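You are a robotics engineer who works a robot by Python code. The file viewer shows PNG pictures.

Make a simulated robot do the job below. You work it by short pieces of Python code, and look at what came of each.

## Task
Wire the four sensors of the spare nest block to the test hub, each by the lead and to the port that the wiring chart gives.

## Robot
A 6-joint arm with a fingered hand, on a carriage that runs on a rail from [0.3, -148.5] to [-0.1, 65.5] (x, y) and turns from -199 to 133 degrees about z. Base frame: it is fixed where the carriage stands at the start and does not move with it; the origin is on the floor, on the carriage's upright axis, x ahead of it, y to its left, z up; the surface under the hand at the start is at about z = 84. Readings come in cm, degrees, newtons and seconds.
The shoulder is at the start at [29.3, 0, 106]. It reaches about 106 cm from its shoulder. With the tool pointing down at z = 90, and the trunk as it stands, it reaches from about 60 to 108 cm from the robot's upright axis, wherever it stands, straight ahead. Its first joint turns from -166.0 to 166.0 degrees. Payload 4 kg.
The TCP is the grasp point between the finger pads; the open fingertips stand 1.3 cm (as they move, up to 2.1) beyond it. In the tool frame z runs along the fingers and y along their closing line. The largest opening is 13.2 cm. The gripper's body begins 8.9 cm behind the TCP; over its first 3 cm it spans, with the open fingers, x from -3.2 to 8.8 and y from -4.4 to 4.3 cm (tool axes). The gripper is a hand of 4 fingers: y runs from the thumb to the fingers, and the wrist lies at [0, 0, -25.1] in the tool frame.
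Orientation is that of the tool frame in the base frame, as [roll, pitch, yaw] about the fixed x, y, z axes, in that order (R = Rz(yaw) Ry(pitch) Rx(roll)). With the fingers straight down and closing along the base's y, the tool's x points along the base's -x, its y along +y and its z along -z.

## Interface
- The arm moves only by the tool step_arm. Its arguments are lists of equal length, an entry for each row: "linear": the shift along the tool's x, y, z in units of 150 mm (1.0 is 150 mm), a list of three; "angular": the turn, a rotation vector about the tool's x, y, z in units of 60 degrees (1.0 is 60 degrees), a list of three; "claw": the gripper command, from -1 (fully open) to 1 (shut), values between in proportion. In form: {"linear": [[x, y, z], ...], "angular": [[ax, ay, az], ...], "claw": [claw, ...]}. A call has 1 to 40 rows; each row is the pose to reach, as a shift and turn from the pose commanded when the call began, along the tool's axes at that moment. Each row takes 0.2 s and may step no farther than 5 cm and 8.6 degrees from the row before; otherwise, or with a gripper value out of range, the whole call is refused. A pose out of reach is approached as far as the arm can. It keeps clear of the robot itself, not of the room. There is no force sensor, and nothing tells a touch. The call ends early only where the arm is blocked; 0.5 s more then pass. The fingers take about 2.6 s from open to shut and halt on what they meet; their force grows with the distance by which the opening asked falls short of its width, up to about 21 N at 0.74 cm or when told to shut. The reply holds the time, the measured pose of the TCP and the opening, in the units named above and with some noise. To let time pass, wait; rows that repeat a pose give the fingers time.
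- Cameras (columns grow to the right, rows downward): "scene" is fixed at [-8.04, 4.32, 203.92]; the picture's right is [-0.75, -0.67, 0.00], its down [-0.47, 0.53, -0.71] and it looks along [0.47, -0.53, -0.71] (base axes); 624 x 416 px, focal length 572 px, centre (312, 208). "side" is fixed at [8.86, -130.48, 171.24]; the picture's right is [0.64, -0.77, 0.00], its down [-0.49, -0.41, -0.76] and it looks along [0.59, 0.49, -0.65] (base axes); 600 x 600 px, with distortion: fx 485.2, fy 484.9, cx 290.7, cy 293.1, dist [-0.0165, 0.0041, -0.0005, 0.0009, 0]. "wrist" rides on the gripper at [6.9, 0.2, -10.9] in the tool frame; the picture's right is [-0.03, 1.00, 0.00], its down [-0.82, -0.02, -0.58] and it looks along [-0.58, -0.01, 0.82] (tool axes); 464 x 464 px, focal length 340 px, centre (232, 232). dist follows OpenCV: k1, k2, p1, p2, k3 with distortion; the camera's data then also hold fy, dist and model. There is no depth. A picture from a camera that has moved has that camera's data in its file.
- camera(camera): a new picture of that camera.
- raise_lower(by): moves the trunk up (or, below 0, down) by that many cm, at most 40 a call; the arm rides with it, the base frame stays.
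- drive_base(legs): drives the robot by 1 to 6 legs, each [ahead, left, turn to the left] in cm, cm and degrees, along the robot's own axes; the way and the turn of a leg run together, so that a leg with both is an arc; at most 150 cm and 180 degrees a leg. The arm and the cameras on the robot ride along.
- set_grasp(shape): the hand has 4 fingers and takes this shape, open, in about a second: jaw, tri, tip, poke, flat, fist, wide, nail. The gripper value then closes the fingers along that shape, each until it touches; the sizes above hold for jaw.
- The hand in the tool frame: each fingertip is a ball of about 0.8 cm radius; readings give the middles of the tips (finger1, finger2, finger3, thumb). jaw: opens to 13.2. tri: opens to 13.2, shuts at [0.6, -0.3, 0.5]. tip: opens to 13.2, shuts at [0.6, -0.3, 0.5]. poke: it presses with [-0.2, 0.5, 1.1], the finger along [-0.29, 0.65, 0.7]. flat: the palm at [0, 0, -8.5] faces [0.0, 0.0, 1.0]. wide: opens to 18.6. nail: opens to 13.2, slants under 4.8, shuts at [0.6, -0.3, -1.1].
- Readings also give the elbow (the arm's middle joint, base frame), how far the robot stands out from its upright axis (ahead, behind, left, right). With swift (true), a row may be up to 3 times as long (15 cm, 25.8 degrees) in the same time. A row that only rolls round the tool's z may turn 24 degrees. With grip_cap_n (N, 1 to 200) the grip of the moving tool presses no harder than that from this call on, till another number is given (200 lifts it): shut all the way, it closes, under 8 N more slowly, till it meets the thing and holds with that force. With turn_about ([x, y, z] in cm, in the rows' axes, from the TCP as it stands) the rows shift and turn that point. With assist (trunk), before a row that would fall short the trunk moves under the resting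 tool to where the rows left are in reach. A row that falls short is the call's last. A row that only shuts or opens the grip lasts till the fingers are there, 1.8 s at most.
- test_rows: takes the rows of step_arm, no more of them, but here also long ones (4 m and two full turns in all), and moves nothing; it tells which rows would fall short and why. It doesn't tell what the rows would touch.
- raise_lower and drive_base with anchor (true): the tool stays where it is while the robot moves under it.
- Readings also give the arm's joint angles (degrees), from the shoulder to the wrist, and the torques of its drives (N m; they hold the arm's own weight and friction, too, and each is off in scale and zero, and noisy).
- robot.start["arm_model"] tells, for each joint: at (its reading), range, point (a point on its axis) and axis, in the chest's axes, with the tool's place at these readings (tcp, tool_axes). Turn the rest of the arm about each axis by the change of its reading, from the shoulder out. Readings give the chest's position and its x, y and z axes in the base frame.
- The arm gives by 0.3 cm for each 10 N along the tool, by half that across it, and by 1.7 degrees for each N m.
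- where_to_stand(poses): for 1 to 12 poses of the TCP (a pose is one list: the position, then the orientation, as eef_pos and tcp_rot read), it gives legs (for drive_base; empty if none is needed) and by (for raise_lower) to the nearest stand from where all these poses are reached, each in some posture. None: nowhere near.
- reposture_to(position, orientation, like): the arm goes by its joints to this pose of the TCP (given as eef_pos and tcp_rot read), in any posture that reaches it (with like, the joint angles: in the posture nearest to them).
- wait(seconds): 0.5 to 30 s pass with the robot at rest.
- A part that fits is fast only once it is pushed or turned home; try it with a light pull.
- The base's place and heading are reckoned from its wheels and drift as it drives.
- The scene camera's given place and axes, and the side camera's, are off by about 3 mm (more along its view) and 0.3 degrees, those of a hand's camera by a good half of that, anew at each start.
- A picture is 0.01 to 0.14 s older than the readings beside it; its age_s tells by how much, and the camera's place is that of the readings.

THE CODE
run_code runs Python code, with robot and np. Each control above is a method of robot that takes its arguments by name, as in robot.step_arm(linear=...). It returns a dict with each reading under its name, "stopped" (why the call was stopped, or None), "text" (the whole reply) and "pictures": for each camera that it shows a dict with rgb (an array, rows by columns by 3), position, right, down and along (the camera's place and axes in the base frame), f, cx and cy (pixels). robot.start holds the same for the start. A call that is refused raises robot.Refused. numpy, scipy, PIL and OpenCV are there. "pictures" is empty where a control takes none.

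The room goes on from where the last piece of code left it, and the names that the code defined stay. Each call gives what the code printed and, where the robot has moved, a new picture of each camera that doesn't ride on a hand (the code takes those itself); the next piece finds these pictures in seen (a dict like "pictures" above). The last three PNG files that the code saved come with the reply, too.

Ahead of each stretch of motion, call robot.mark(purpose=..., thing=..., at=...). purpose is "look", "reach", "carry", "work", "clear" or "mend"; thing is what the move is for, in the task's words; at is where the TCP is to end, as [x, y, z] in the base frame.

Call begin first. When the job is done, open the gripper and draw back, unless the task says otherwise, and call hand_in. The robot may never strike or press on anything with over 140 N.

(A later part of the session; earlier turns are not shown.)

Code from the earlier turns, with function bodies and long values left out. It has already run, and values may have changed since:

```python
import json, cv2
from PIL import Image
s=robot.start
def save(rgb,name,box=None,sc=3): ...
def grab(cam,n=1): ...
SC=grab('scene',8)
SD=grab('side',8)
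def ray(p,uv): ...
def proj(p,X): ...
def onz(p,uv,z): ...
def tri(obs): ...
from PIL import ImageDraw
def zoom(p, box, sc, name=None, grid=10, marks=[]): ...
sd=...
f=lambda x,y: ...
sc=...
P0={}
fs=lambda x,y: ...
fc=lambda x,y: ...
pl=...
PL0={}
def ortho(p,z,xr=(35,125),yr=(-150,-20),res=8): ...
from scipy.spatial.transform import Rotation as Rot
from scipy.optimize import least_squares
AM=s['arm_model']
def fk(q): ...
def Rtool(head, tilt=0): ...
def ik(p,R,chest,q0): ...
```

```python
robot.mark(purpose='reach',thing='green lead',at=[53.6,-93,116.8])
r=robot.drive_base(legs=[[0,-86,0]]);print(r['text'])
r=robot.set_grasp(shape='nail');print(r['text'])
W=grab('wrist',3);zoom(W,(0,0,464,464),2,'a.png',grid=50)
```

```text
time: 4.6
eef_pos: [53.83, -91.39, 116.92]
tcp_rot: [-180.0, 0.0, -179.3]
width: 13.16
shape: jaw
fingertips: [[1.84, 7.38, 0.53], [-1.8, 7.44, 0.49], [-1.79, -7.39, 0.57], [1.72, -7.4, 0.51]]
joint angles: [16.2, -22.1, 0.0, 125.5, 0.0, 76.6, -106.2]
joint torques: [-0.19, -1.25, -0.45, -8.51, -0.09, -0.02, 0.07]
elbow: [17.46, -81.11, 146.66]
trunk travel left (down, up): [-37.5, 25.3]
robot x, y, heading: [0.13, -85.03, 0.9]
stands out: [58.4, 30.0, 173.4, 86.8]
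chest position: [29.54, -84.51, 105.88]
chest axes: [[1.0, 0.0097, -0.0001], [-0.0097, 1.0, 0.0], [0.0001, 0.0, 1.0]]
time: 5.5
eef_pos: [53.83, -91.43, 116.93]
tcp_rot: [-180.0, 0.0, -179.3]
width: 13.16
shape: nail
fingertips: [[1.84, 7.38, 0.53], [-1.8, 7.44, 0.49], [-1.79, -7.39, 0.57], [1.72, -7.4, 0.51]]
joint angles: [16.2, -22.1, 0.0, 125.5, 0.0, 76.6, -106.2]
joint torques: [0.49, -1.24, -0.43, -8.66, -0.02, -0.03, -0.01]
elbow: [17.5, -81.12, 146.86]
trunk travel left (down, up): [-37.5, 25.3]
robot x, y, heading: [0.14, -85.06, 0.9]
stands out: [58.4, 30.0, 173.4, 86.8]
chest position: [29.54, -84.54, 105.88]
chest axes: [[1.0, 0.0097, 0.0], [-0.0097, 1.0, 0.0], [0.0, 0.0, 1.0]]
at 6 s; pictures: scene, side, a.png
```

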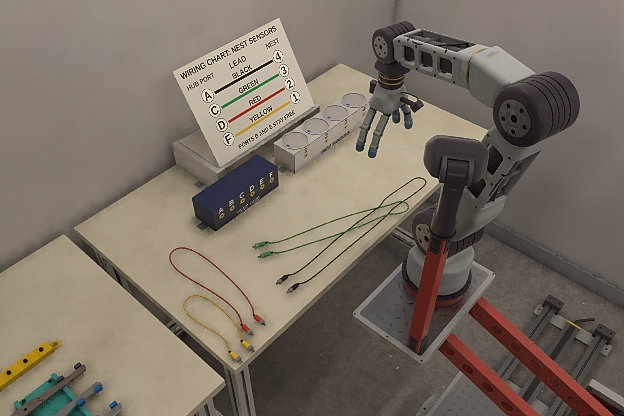

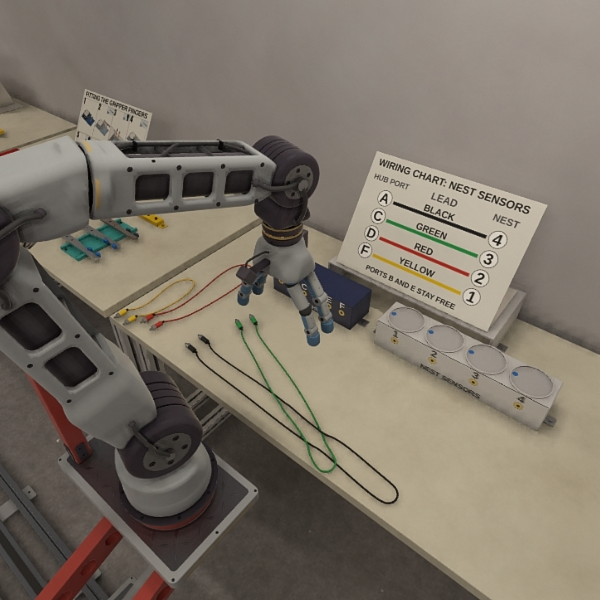

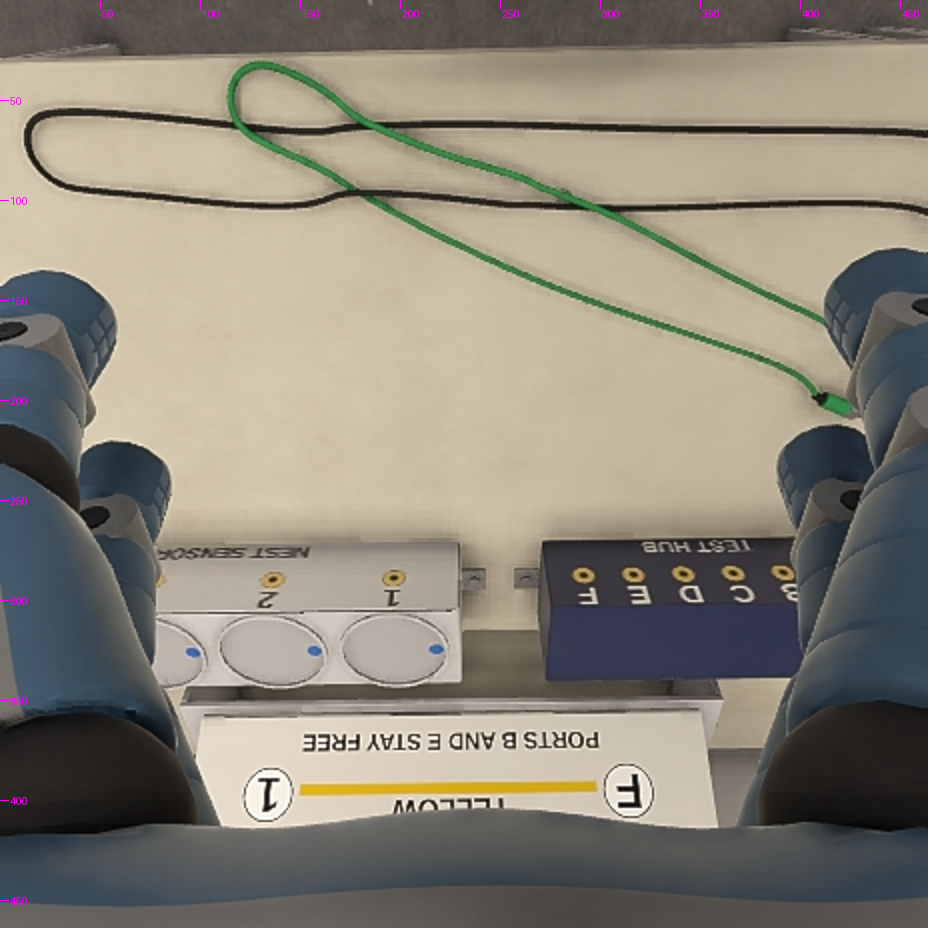

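```python
np.set_printoptions(precision=3,suppress=True)
W0=grab('wrist',6)
print({a:b for a,b in W0.items() if a!='rgb'})
def portfit(p,uv,rad=8):
    # centre of the gold ring (with its hole)
    x0,y0=int(uv[0]-rad),int(uv[1]-rad)
    c=p['rgb'][y0:y0+2*rad+1,x0:x0+2*rad+1]
    g=(c[...,0]-c[...,2]); g=cv2.resize(g.astype(np.float32),None,fx=8,fy=8,interpolation=cv2.INTER_CUBIC)
    bg=np.median(np.r_[g[0],g[-1],g[:,0],g[:,-1]]);m=(g>(bg+np.percentile(g,97))/2).astype(np.uint8)
    cs,_=cv2.findContours(m,cv2.RETR_EXTERNAL,cv2.CHAIN_APPROX_NONE);c=max(cs,key=cv2.contourArea)
    (x,y),(a,b),an=cv2.fitEllipse(c)
    return np.array([x0+(x+.5)/8,y0+(y+.5)/8]),(a/8,b/8,an)
W0uv={}
for k,uv in {'2':(136,290),'1':(197,289),'F':(291.5,287.5),'E':(316.5,287.5),'D':(341.5,287),'C':(366.5,286.5)}.items():
    c,e=portfit(W0,uv);W0uv[k]=c;o,d=ray(W0,c);X=o+d*(85.73-o[0])/d[0]
    print(k,c,np.round(e,1),proj(W0,P0[k]),X,X-P0[k],onz(W0,c,88.7))
zoom(SC if 0 else seen['scene'],(345,70,435,165),9,'a.png')
zoom(seen['side'],(225,230,345,355),8,'b.png')
```

```text
{'position': array([ 47.17, -91.25, 127.9 ]), 'right': array([ 0.016,  1.   , -0.002]), 'down': array([ 0.817, -0.012,  0.577]), 'along': array([ 0.577, -0.011, -0.817]), 'f': 340.4, 'cx': 232.0, 'cy': 232.0, 'age_s': 0.108}
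2 [136.417 290.099] [ 7.4 11.3 74. ] [134.073 288.965] [  85.73  -107.179   88.971] [0.081 0.396 0.176] [  85.998 -107.29    88.7  ]
1 [196.967 289.304] [ 7.6 10.8 82. ] [195.357 288.244] [ 85.73  -97.528  88.935] [0.063 0.26  0.177] [ 85.962 -97.566  88.7  ]
F [291.823 287.718] [ 8.  11.1 98.8] [291.481 287.148] [ 85.73  -82.452  88.802] [-0.014  0.025  0.142] [ 85.831 -82.428  88.7  ]
E [316.736 287.493] [  7.8  11.3 103. ] [316.555 286.925] [ 85.73  -78.506  88.81 ] [0.022 0.003 0.104] [ 85.839 -78.47   88.7  ]
D [341.746 287.137] [  7.8  11.5 108.4] [341.826 286.687] [ 85.73  -74.544  88.79 ] [-0.011 -0.051  0.111] [ 85.818 -74.506  88.7  ]
C [366.633 286.688] [  7.5  11.8 107.5] [366.984 286.352] [ 85.73  -70.599  88.748] [-0.028 -0.101  0.102] [ 85.777 -70.574  88.7  ]
at 6 s; pictures: a.png, b.png
```

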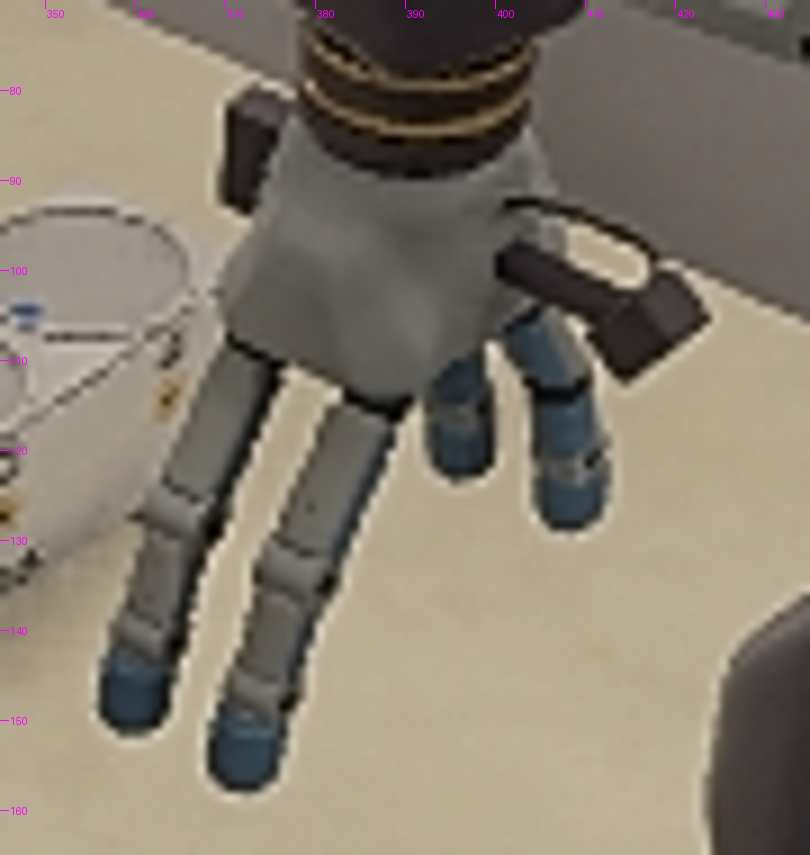

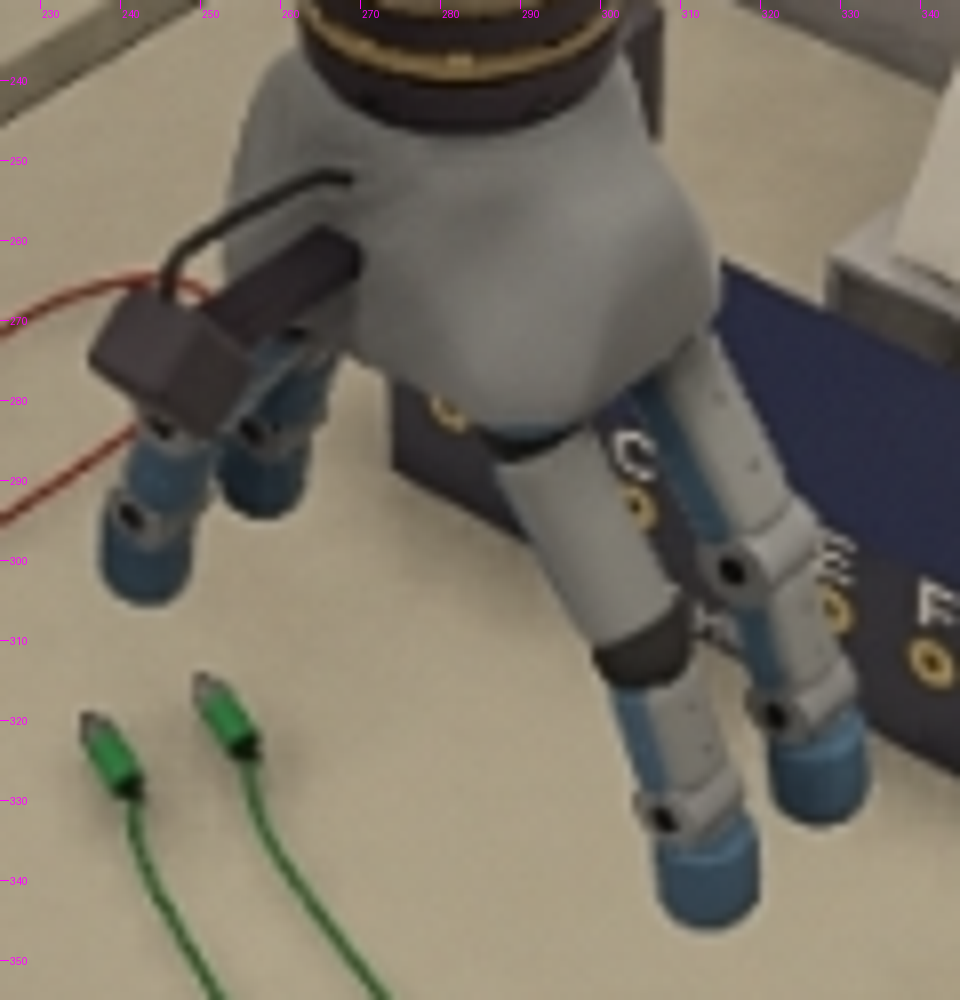

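```python
from scipy.spatial.transform import Slerp
from scipy.interpolate import PchipInterpolator
def pose(r): return np.array(r['eef_pos'],float),Rot.from_euler('xyz',r['tcp_rot'],degrees=True).as_matrix()
class St: pass
S=St(); S.r=r; S.P,S.R=pose(r); S.claw=-1.0
def w2c(w): return float(np.clip(1-2*w/13.2,-1,1))
def brief(r):
    print('t',r['time'],'pos',r['eef_pos'],'rot',r['tcp_rot'],'w',r['width'],'stop',r['stopped']);print(' tips',r['fingertips']);print(' q',r['joint angles'],'tq',r['joint torques'])
def torows(poses):
    lin=[list(map(float,S.R.T@(P-S.P)/15)) for P,R,c in poses]
    ang=[list(map(float,np.degrees(Rot.from_matrix(S.R.T@R).as_rotvec())/60)) for P,R,c in poses]
    return dict(linear=lin,angular=ang,claw=[float(c) for P,R,c in poses])
def run(poses,quiet=False,**kw):
    for i in range(0,len(poses),40):
        ch=poses[i:i+40]
        r=robot.step_arm(**torows(ch),**kw);S.r=r
        S.P,S.R,S.claw=ch[-1][0].copy(),ch[-1][1].copy(),ch[-1][2]
        if r['stopped']:
            print(r['text']);S.P,S.R=pose(r);break
    if not quiet: brief(r)
    return r
def ht(R):
    # heading, tilt of a tool orientation
    y=R[:,1];h=np.degrees(np.arctan2(y[1],y[0]))-90
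    hv=np.array([np.cos(np.radians(h)),np.sin(np.radians(h)),0]);return (h+180)%360-180,np.degrees(np.arctan2(R[:,2]@hv,-R[2,2]))
S.h,S.t=ht(S.R)
def path(wps,v=3.5,w=7.5,claw=None,cf=(0,1),minrows=1):
    # wps: (pos, heading, tilt); smooth path from the commanded pose
    K=np.array([[*S.P,S.h,S.t]]+[[*p,h,t] for p,h,t in wps],float)
    seg=[max(np.linalg.norm(b[:3]-a[:3])/v,np.hypot(b[3]-a[3],b[4]-a[4])/w,1e-3) for a,b in zip(K[:-1],K[1:])]
    T=np.r_[0,np.cumsum(seg)];f=PchipInterpolator(T,K)
    u=np.linspace(0,T[-1],600);Q=f(u);d=np.diff(Q,axis=0)
    cost=np.r_[0,np.cumsum(np.maximum(np.maximum(np.linalg.norm(d[:,:3],axis=1)/v,np.hypot(d[:,3],d[:,4])/w),1e-9))]
    L=cost[-1]
    # ease in and out over about one row
    n=max(int(np.ceil(L+(1 if L>2 else 0))),minrows)
    wt=np.ones(n)
    if L>2: wt[0]=wt[-1]=.5
    cs=np.cumsum(wt)/wt.sum()
    out=[]
    for i,c in enumerate(cs):
        k=f(np.interp(c*L,cost,u))
        cl=S.claw if claw is None else S.claw+(claw-S.claw)*float(np.clip(((i+1)/n-cf[0])/(cf[1]-cf[0]),0,1))
        out.append((k[:3].copy(),Rtool(k[3],k[4]),cl))
    return out,K[-1]
def go(wps,quiet=False,kw={},**a):
    out,k=path(wps,**a);r=run(out,quiet,**kw)
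    if r['stopped']:
        h,t=ht(S.R);S.h=h+360*round((k[3]-h)/360);S.t=t
    else: S.h,S.t=k[3],k[4]
    return r
def hv(h): return np.array([np.cos(np.radians(h)),np.sin(np.radians(h)),0])
T,H=PL0['g1'];G=T+hv(65)*1.35
tgt=np.array([*(G+hv(65)*0.6)[:2],92.0])
robot.mark(purpose='reach',thing='green lead, first plug',at=list(tgt))
go([(tgt,65,0)],claw=w2c(2.8))
W=grab('wrist',4);zoom(W,(0,0,464,464),2,'a.png',grid=50)
```

```text
t 8.6 pos [72.66, -64.19, 91.88] rot [179.8, -0.1, -115.2] w 3.44 stop None
 tips [[1.83, 2.43, -1.11], [-1.89, 2.36, -1.16], [-1.75, -2.36, -1.05], [1.8, -2.26, -1.12]]
 q [-24.8, 23.4, 0.0, 116.6, 0.0, 40.2, -129.6] tq [0.99, -18.63, -0.5, -5.77, 0.06, -0.11, -0.02]
at 9 s; pictures: scene, side, a.png
```

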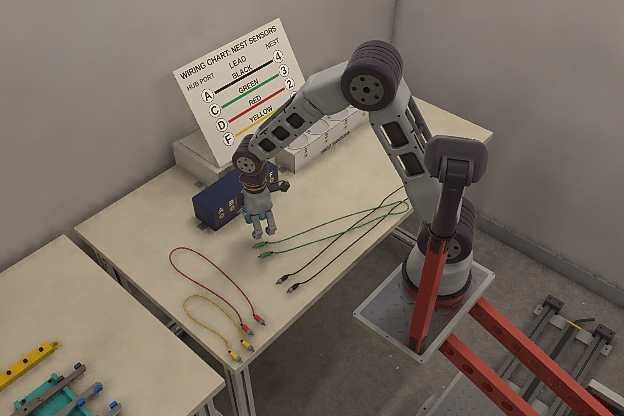

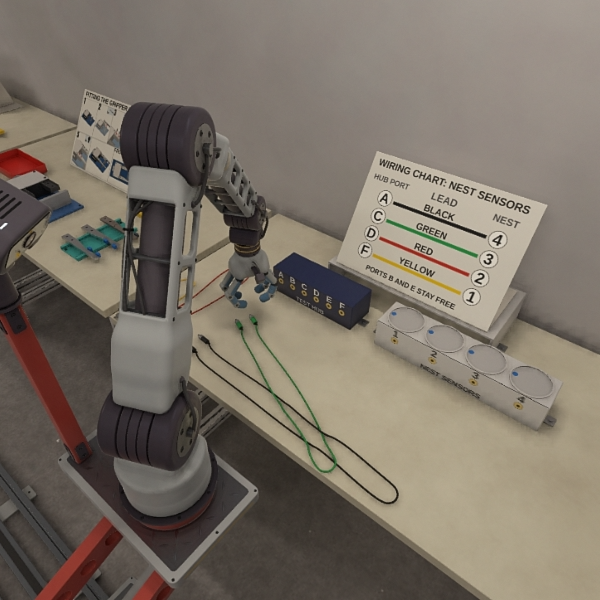

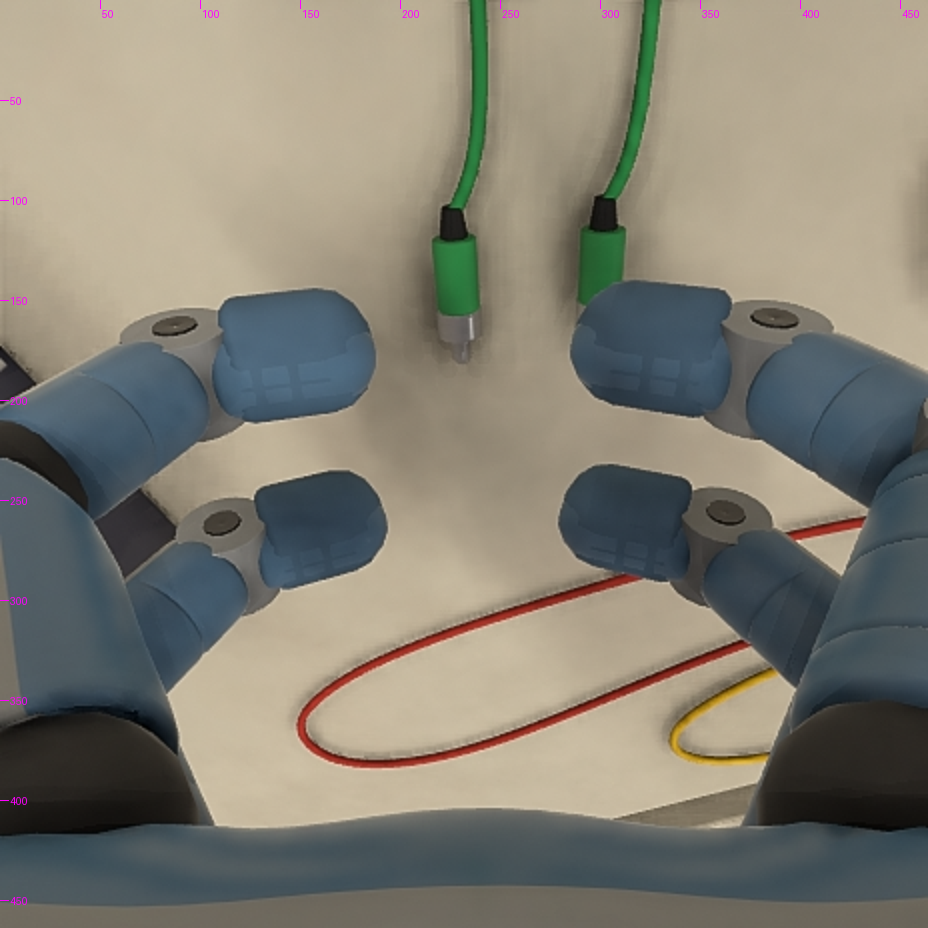

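```python
W1=grab('wrist',8);SD1=grab('side',8);SC1=grab('scene',8)
zoom(W1,(180,85,380,305),5,'a.png')
zoom(SD1,(215,255,295,335),12,'b.png')
zoom(SC1,(230,190,295,265),12,'c.png')
print({a:b for a,b in W1.items() if a!='rgb'})
```

```text
{'position': array([ 69.67, -70.37, 102.91]), 'right': array([-0.894,  0.448,  0.003]), 'down': array([0.367, 0.73 , 0.576]), 'along': array([ 0.256,  0.516, -0.817]), 'f': 340.4, 'cx': 232.0, 'cy': 232.0, 'age_s': 0.097}
at 9 s; pictures: a.png, b.png, c.png
```

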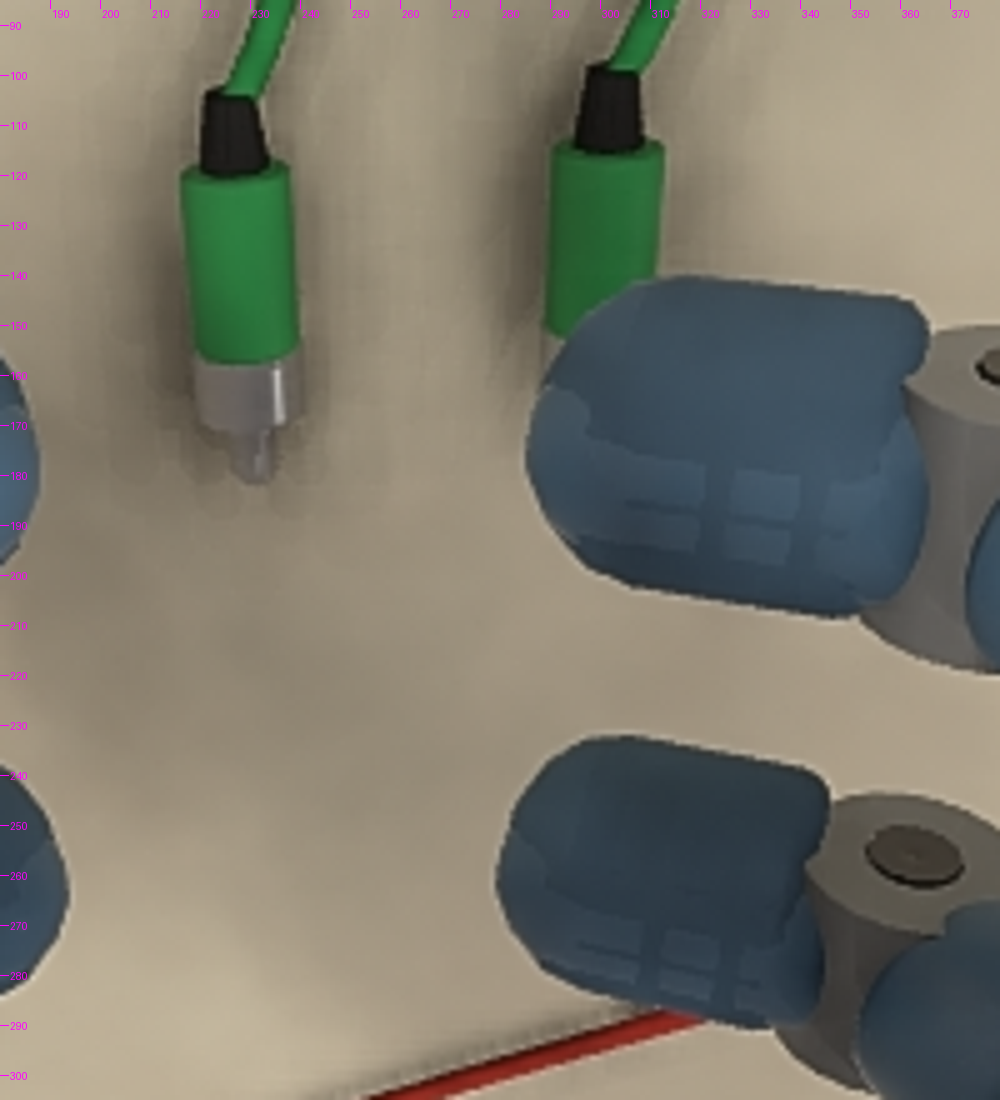

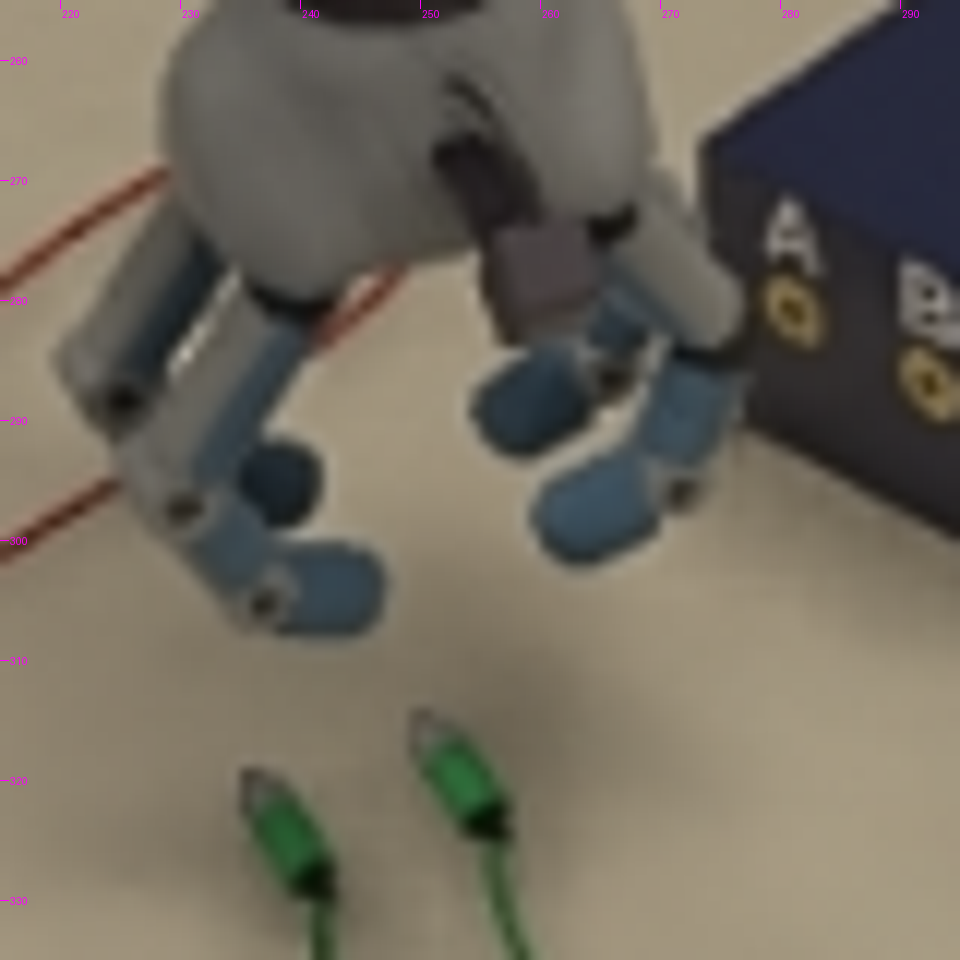

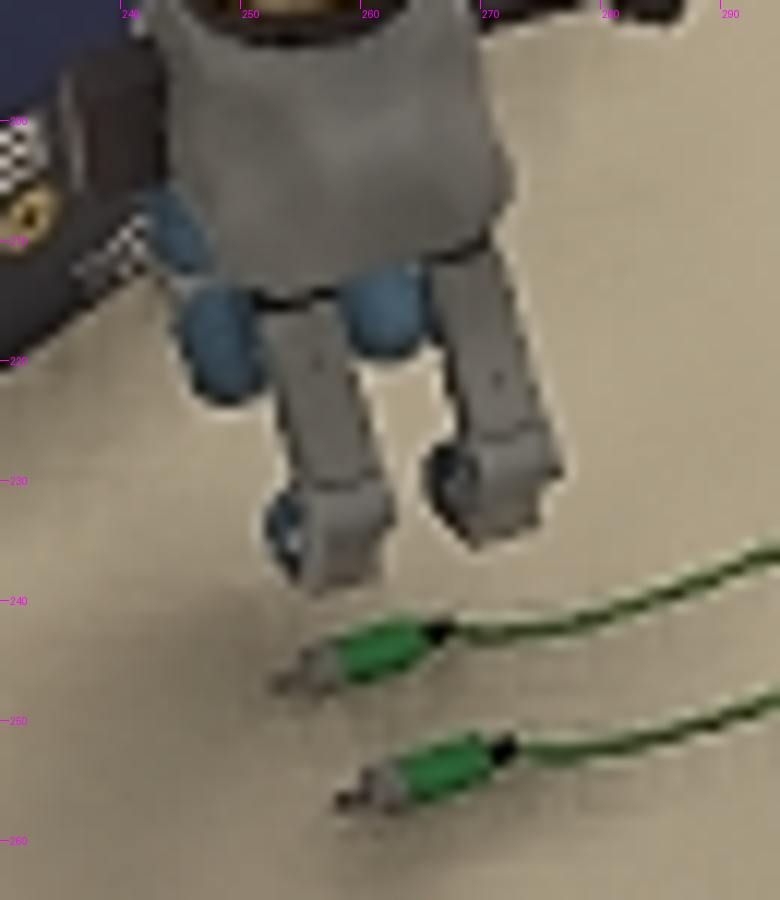

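```python
PM=[(-0.85,0.29),(0,0.39),(0,0.6),(2.2,0.6),(3.0,0.6),(3.0,0.24),(3.9,0.24)]
def axis(h,p): return np.array([np.cos(np.radians(p))*np.cos(np.radians(h)),np.cos(np.radians(p))*np.sin(np.radians(h)),np.sin(np.radians(p))])
def circ(C,a,r,n=48):
    u=np.cross(a,[0,0,1.]);u/=np.linalg.norm(u);v=np.cross(u,a);t=np.linspace(0,2*np.pi,n)
    return C+r*(np.cos(t)[:,None]*u+np.sin(t)[:,None]*v)
def overlay(p,box,sc,curves,name=None,marks=[],gain=1.0,grid=10):
    q=dict(p);q['rgb']=255*(np.clip(p['rgb'],0,255)/255)**(1/gain)
    im=zoom(q,box,sc,None,grid=grid,marks=marks);d=ImageDraw.Draw(im)
    for c in curves:
        uv=proj(p,c).T
        for u,v in uv: d.point(((u-box[0])*sc,(v-box[1])*sc),fill=(255,0,0));d.point(((u-box[0])*sc+1,(v-box[1])*sc),fill=(255,255,0))
    if name: im.save(name)
    return im
def plugc(B,a): return [circ(B+a*s_,a,r) for s_,r in PM]
def hcat(ims,name):
    im=Image.new('RGB',(sum(i.width for i in ims),max(i.height for i in ims)));x=0
    for i in ims: im.paste(i,(x,0));x+=i.width
    im.save(name)
# rear centre of the green body seen from wrist (two places) and fixed cameras
f1=lambda x,y:(180+x/5,85+y/5)
B=onz(W1,f1(235.5,172),84.85);Hh=onz(W1,f1(254,477),84.85);print(B,Hh,np.linalg.norm(Hh-B),np.degrees(np.arctan2(*(Hh-B)[1::-1])))
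a=(Hh-B)/np.linalg.norm(Hh-B)
hcat([overlay(W1,(205,95,255,195),10,plugc(B,a)),overlay(W0,(395,180,440,225),14,plugc(B,a))],'a.png')
hcat([overlay(SD,(240,305,265,335),22,plugc(B,a)),overlay(SC,(247,232,275,257),22,plugc(B,a))],'b.png')
```

```text
[ 72.31  -65.557  84.85 ] [ 73.731 -62.298  84.85 ] 3.55546084150151 66.43620079226356
at 9 s; pictures: a.png, b.png
```

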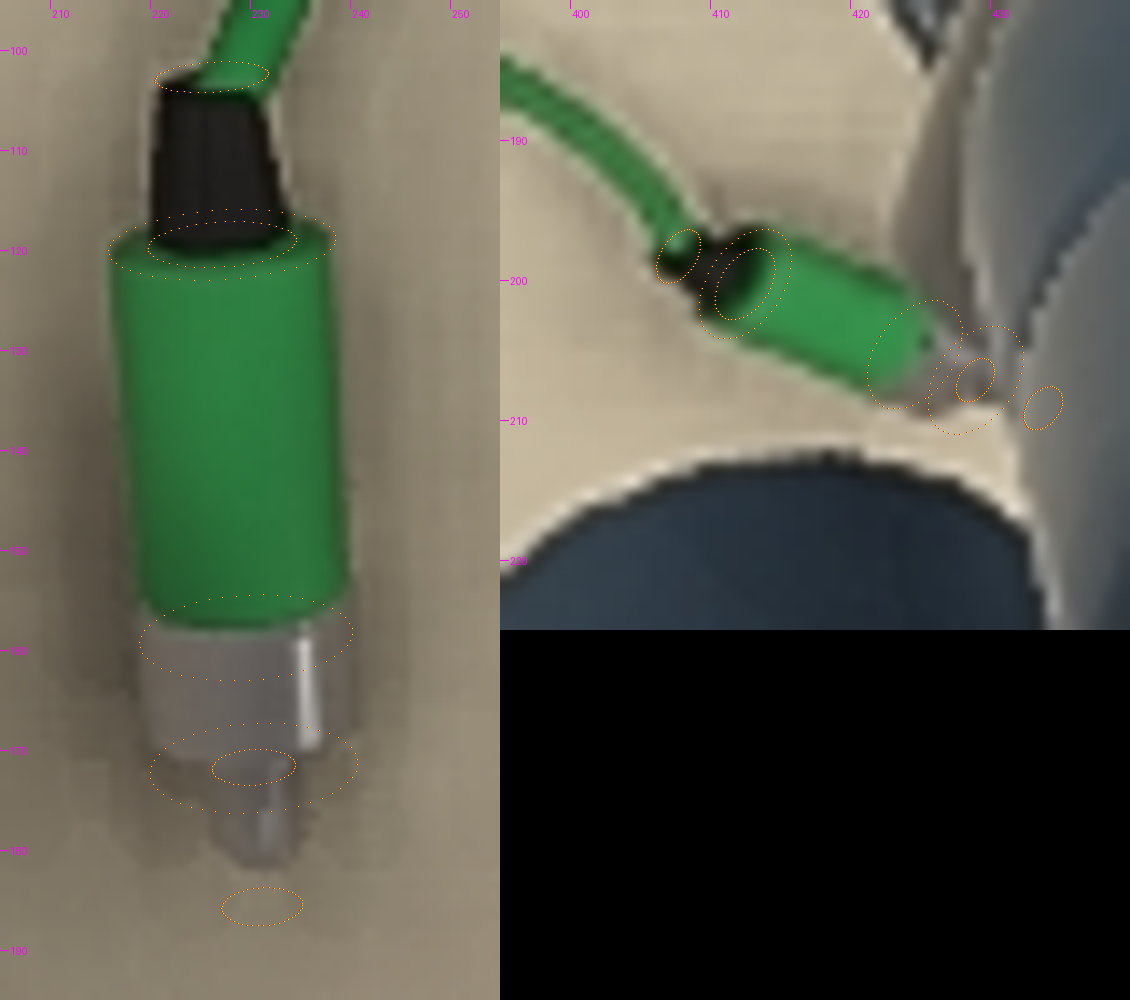

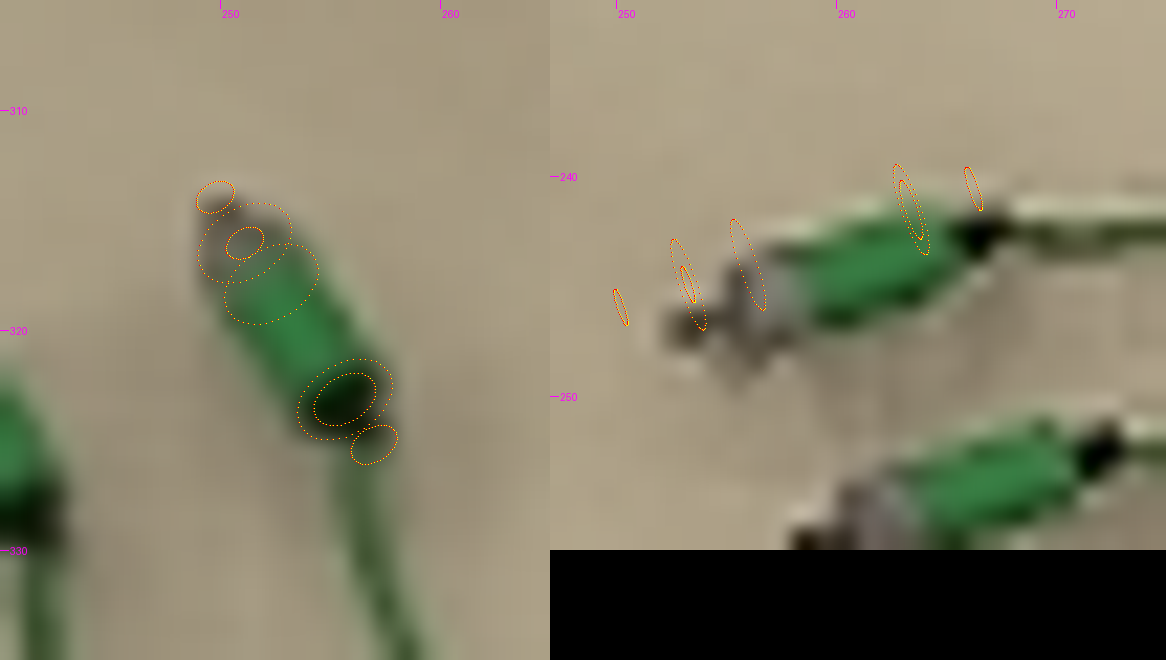

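```python
PM=[(-0.8,0.28),(0,0.38),(0,0.59),(1.9,0.59),(2.7,0.59),(2.7,0.23),(3.6,0.23)]
hg=66.4;G=B+hv(hg)*0.9
tg=G-hv(hg)*1.8
robot.mark(purpose='reach',thing='green lead, first plug',at=[tg[0],tg[1],85.5])
r=robot.set_grasp(shape='jaw');S.claw=-1;brief(r)
go([(np.array([tg[0],tg[1],87.6]),hg,0)],claw=w2c(2.4),minrows=11)
W2=grab('wrist',4)
overlay(W2,(100,100,364,364),4,plugc(B,hv(hg)),'a.png')
print(S.P)
```

```text
t 9.5 pos [72.67, -64.18, 91.86] rot [180.0, 0.0, -115.3] w 12.61 stop None
 tips [[1.85, 7.31, 0.46], [-1.87, 7.26, 0.47], [-1.76, -7.28, 0.49], [1.83, -7.22, 0.63]]
 q [-24.8, 23.4, 0.0, 116.7, 0.1, 40.0, -129.6] tq [0.47, -18.83, -0.18, -6.19, -0.02, 0.0, 0.04]
t 12.2 pos [72.05, -66.28, 87.5] rot [179.9, 0.0, -113.6] w 2.63 stop None
 tips [[1.8, 2.16, 0.56], [-1.75, 2.19, 0.57], [-1.75, -2.25, 0.47], [1.77, -2.09, 0.52]]
 q [-22.7, 26.7, 0.0, 120.6, 0.1, 32.7, -133.3] tq [0.91, -18.64, -0.28, -4.98, -0.02, -0.1, -0.11]
[ 71.949 -66.382  87.6  ]
at 12 s; pictures: scene, side, a.png
```

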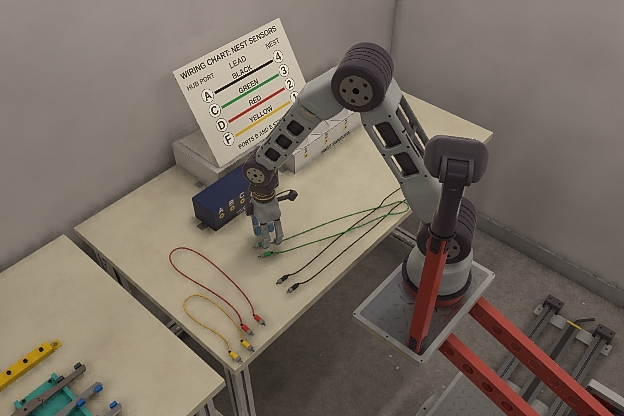

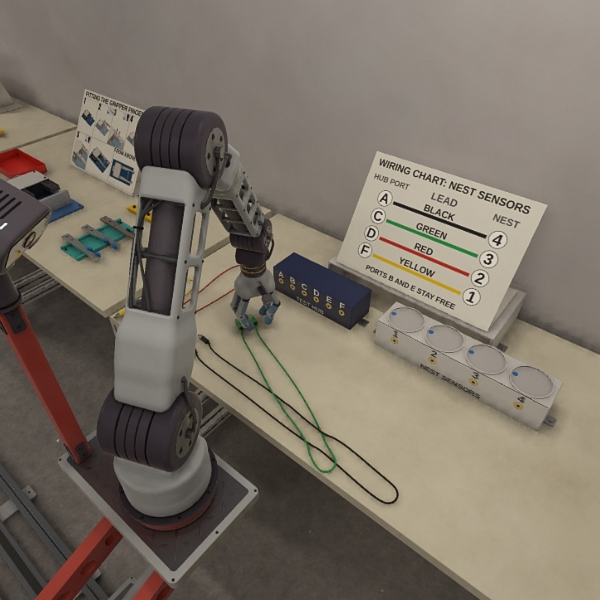

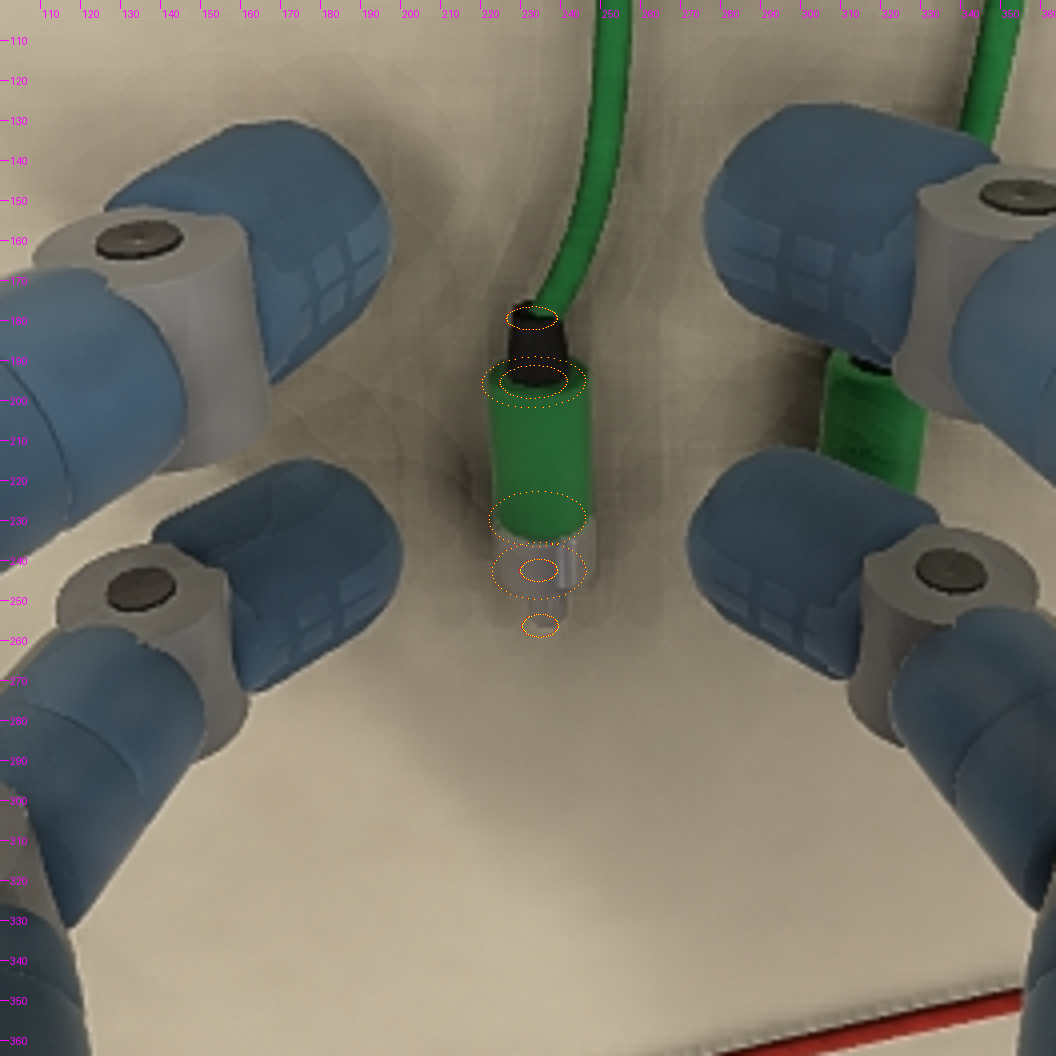

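```python
def sync():
    S.P,R=pose(S.r)
sync()
def tcam(p,r=None):
    P,R=pose(r or S.r);return R.T@(p['position']-P),R.T@p['right'],R.T@p['down'],R.T@p['along']
print(tcam(W2),tcam(s['pictures']['wrist'],s))
P_,R_=pose(S.r)
for t in ([-1.8,0,.5],[1.8,0,.5]): print(proj(W2,P_+R_@np.array(t)))
t0=S.r['joint torques']
p=S.P.copy();p[2]=85.5
go([(p,hg,0)],v=1.0)
W3=grab('wrist',4)
overlay(W3,(130,130,340,340),5,plugc(B,hv(hg)),'a.png')
```

```text
(array([  6.861,   0.186, -10.99 ]), array([-0.026,  1.   , -0.   ]), array([-0.815, -0.021, -0.579]), array([-0.578, -0.015,  0.816])) (array([  6.85 ,   0.122, -11.08 ]), array([-0.027,  1.   ,  0.   ]), array([-0.815, -0.022, -0.58 ]), array([-0.579, -0.016,  0.815]))
[232.863 241.871]
[230.412 162.317]
t 13.0 pos [71.92, -66.41, 85.53] rot [179.9, 0.0, -113.6] w 2.44 stop None
 tips [[1.8, 1.99, 0.52], [-1.87, 2.03, 0.49], [-1.81, -2.06, 0.58], [1.77, -2.09, 0.52]]
 q [-22.5, 28.9, 0.0, 121.2, 0.1, 30.0, -133.4] tq [0.04, -19.71, -0.41, -4.93, -0.1, -0.14, 0.05]
at 13 s; pictures: scene, side, a.png
```

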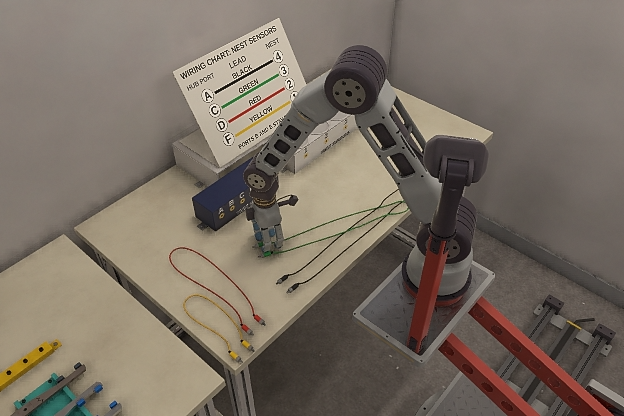

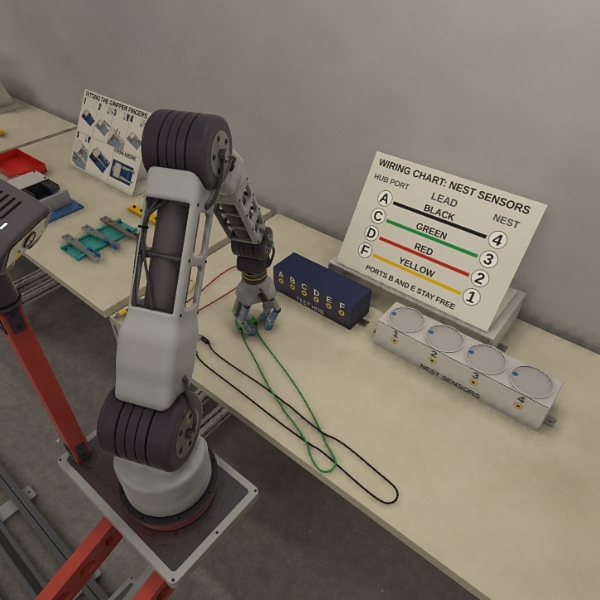

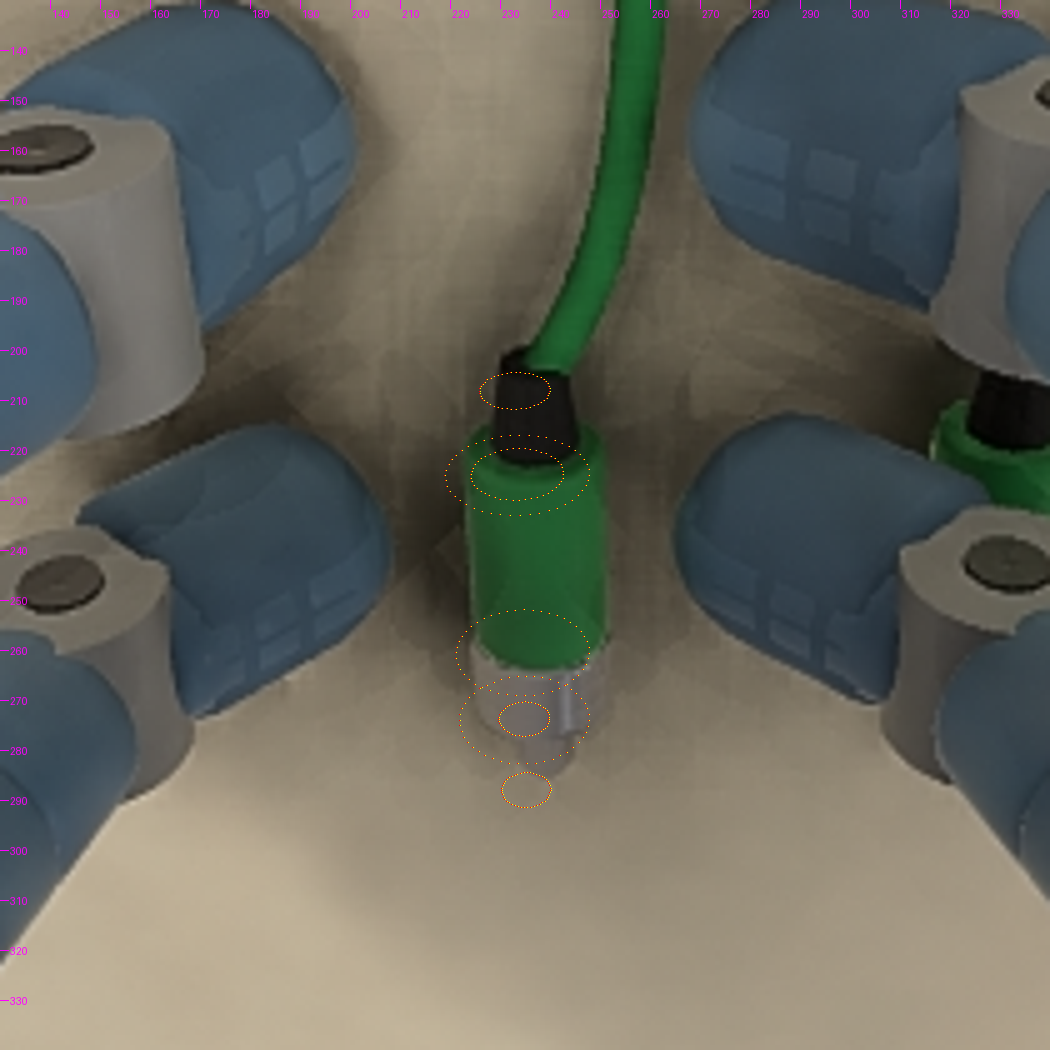

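```python
ps=[robot.camera(camera='wrist')['pictures']['wrist'] for i in range(8)]
print(np.array([np.r_[p['position'],p['along']] for p in ps]))
print(W3['position'],W2['position'],W1['position'])
f2=lambda x,y:(100+x/4,100+y/4); f3=lambda x,y:(130+x/5,130+y/5)
o1=(W1,f1(235.5,172));o2=(W2,f2(538,377));o3=(W3,f3(534,456));o0=(W0,(395+(745-500)/14,180+281/14))
for o in([o1,o2],[o1,o3],[o1,o2,o3],[o0,o1],[o0,o1,o2,o3]): print(tri(o))
```

```text
[[ 69.04  -72.68   96.44    0.245   0.523  -0.816]
 [ 69.04  -72.68   96.44    0.245   0.523  -0.816]
 [ 69.04  -72.68   96.44    0.245   0.523  -0.816]
 [ 69.04  -72.68   96.44    0.245   0.523  -0.816]
 [ 69.04  -72.68   96.44    0.245   0.523  -0.816]
 [ 69.04  -72.68   96.44    0.245   0.523  -0.816]
 [ 69.04  -72.68   96.44    0.245   0.523  -0.816]
 [ 69.04  -72.68   96.44    0.245   0.523  -0.816]]
[ 69.04 -72.68  96.44] [ 69.15 -72.5   98.49] [ 69.67 -70.37 102.91]
(array([ 72.308, -65.494,  84.651]), [0.03, 0.03])
(array([ 72.299, -65.415,  84.41 ]), [0.08, 0.08])
(array([ 72.299, -65.422,  84.463]), [0.07, 0.03, 0.09])
(array([ 72.314, -65.532,  84.783]), [0.01, 0.01])
(array([ 72.248, -65.557,  84.784]), [0.06, 0.07, 0.0, 0.12])
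at 13 s; pictures: none, as the robot has not moved
```

```python
p=S.P.copy();p[2]=85.2
go([(p,hg,0)],v=1.0)
W4=grab('wrist',4)
overlay(W4,(130,130,340,340),5,plugc(np.array([72.3,-65.46,84.6]),hv(hg)),'a.png')
```

```text
t 13.6 pos [71.96, -66.41, 85.49] rot [179.9, -0.1, -113.7] w 2.47 stop None
 tips [[1.8, 1.99, 0.52], [-1.87, 2.03, 0.49], [-1.81, -2.06, 0.58], [1.77, -2.09, 0.52]]
 q [-22.6, 28.9, 0.0, 121.2, -0.1, 29.9, -133.2] tq [0.27, -16.79, -0.64, -4.32, -0.01, -0.1, -0.03]
at 14 s; pictures: scene, side, a.png
```

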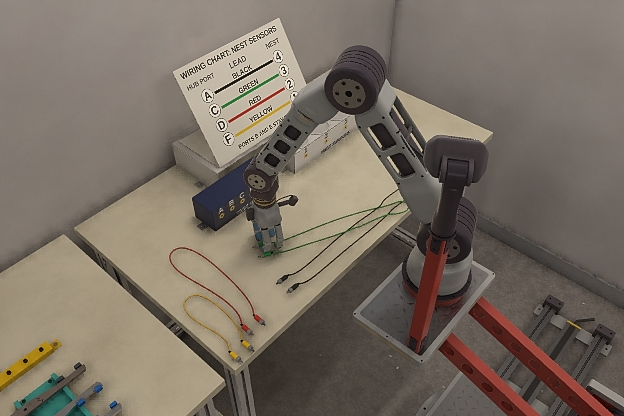

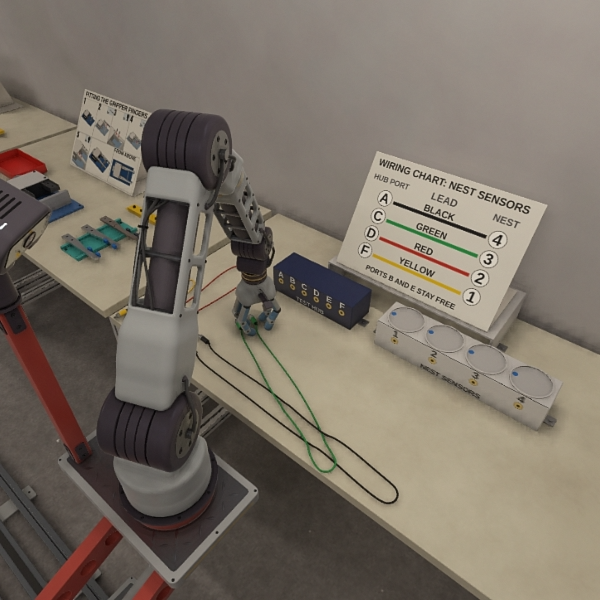

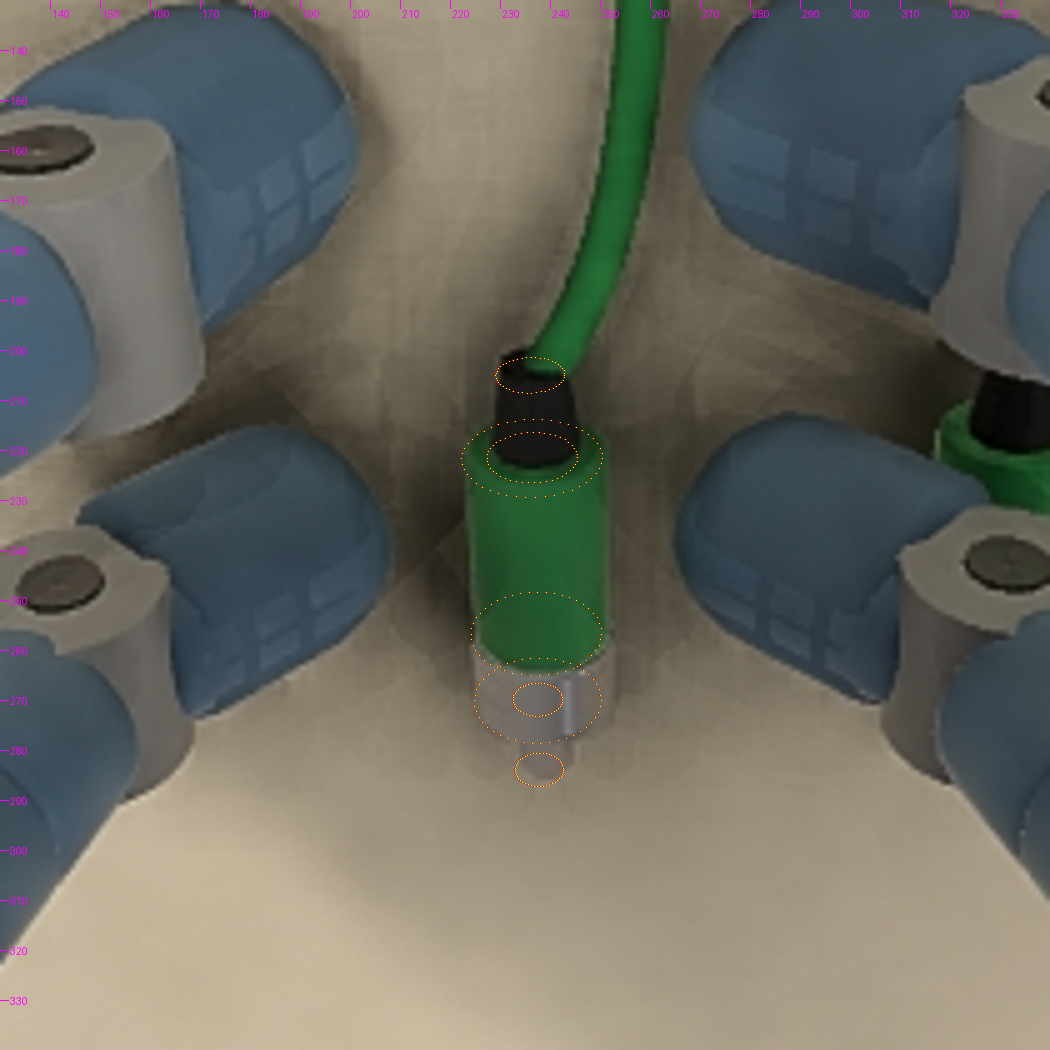

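```python
p=S.P.copy();p[2]=85.42
c=w2c(0.4)
r=run([(p,S.R,w2c(1.7)),(p,S.R,w2c(1.0)),(p,S.R,c),(p,S.R,c)])
W5=grab('wrist',4)
overlay(W5,(130,130,340,340),5,plugc(np.array([72.3,-65.46,84.6]),hv(hg)),'a.png')
```

```text
t 15.3 pos [72.15, -66.31, 85.55] rot [179.9, 0.2, -113.6] w 0.73 stop None
 tips [[1.78, 0.38, 0.12], [-1.76, 1.15, 0.32], [-1.76, -1.09, 0.4], [1.81, -0.63, 0.27]]
 q [-22.4, 28.8, 0.0, 121.2, 0.3, 29.9, -133.7] tq [0.21, -18.1, -0.33, -4.39, 0.05, -0.09, -0.05]
at 16 s; pictures: scene, side, a.png
```

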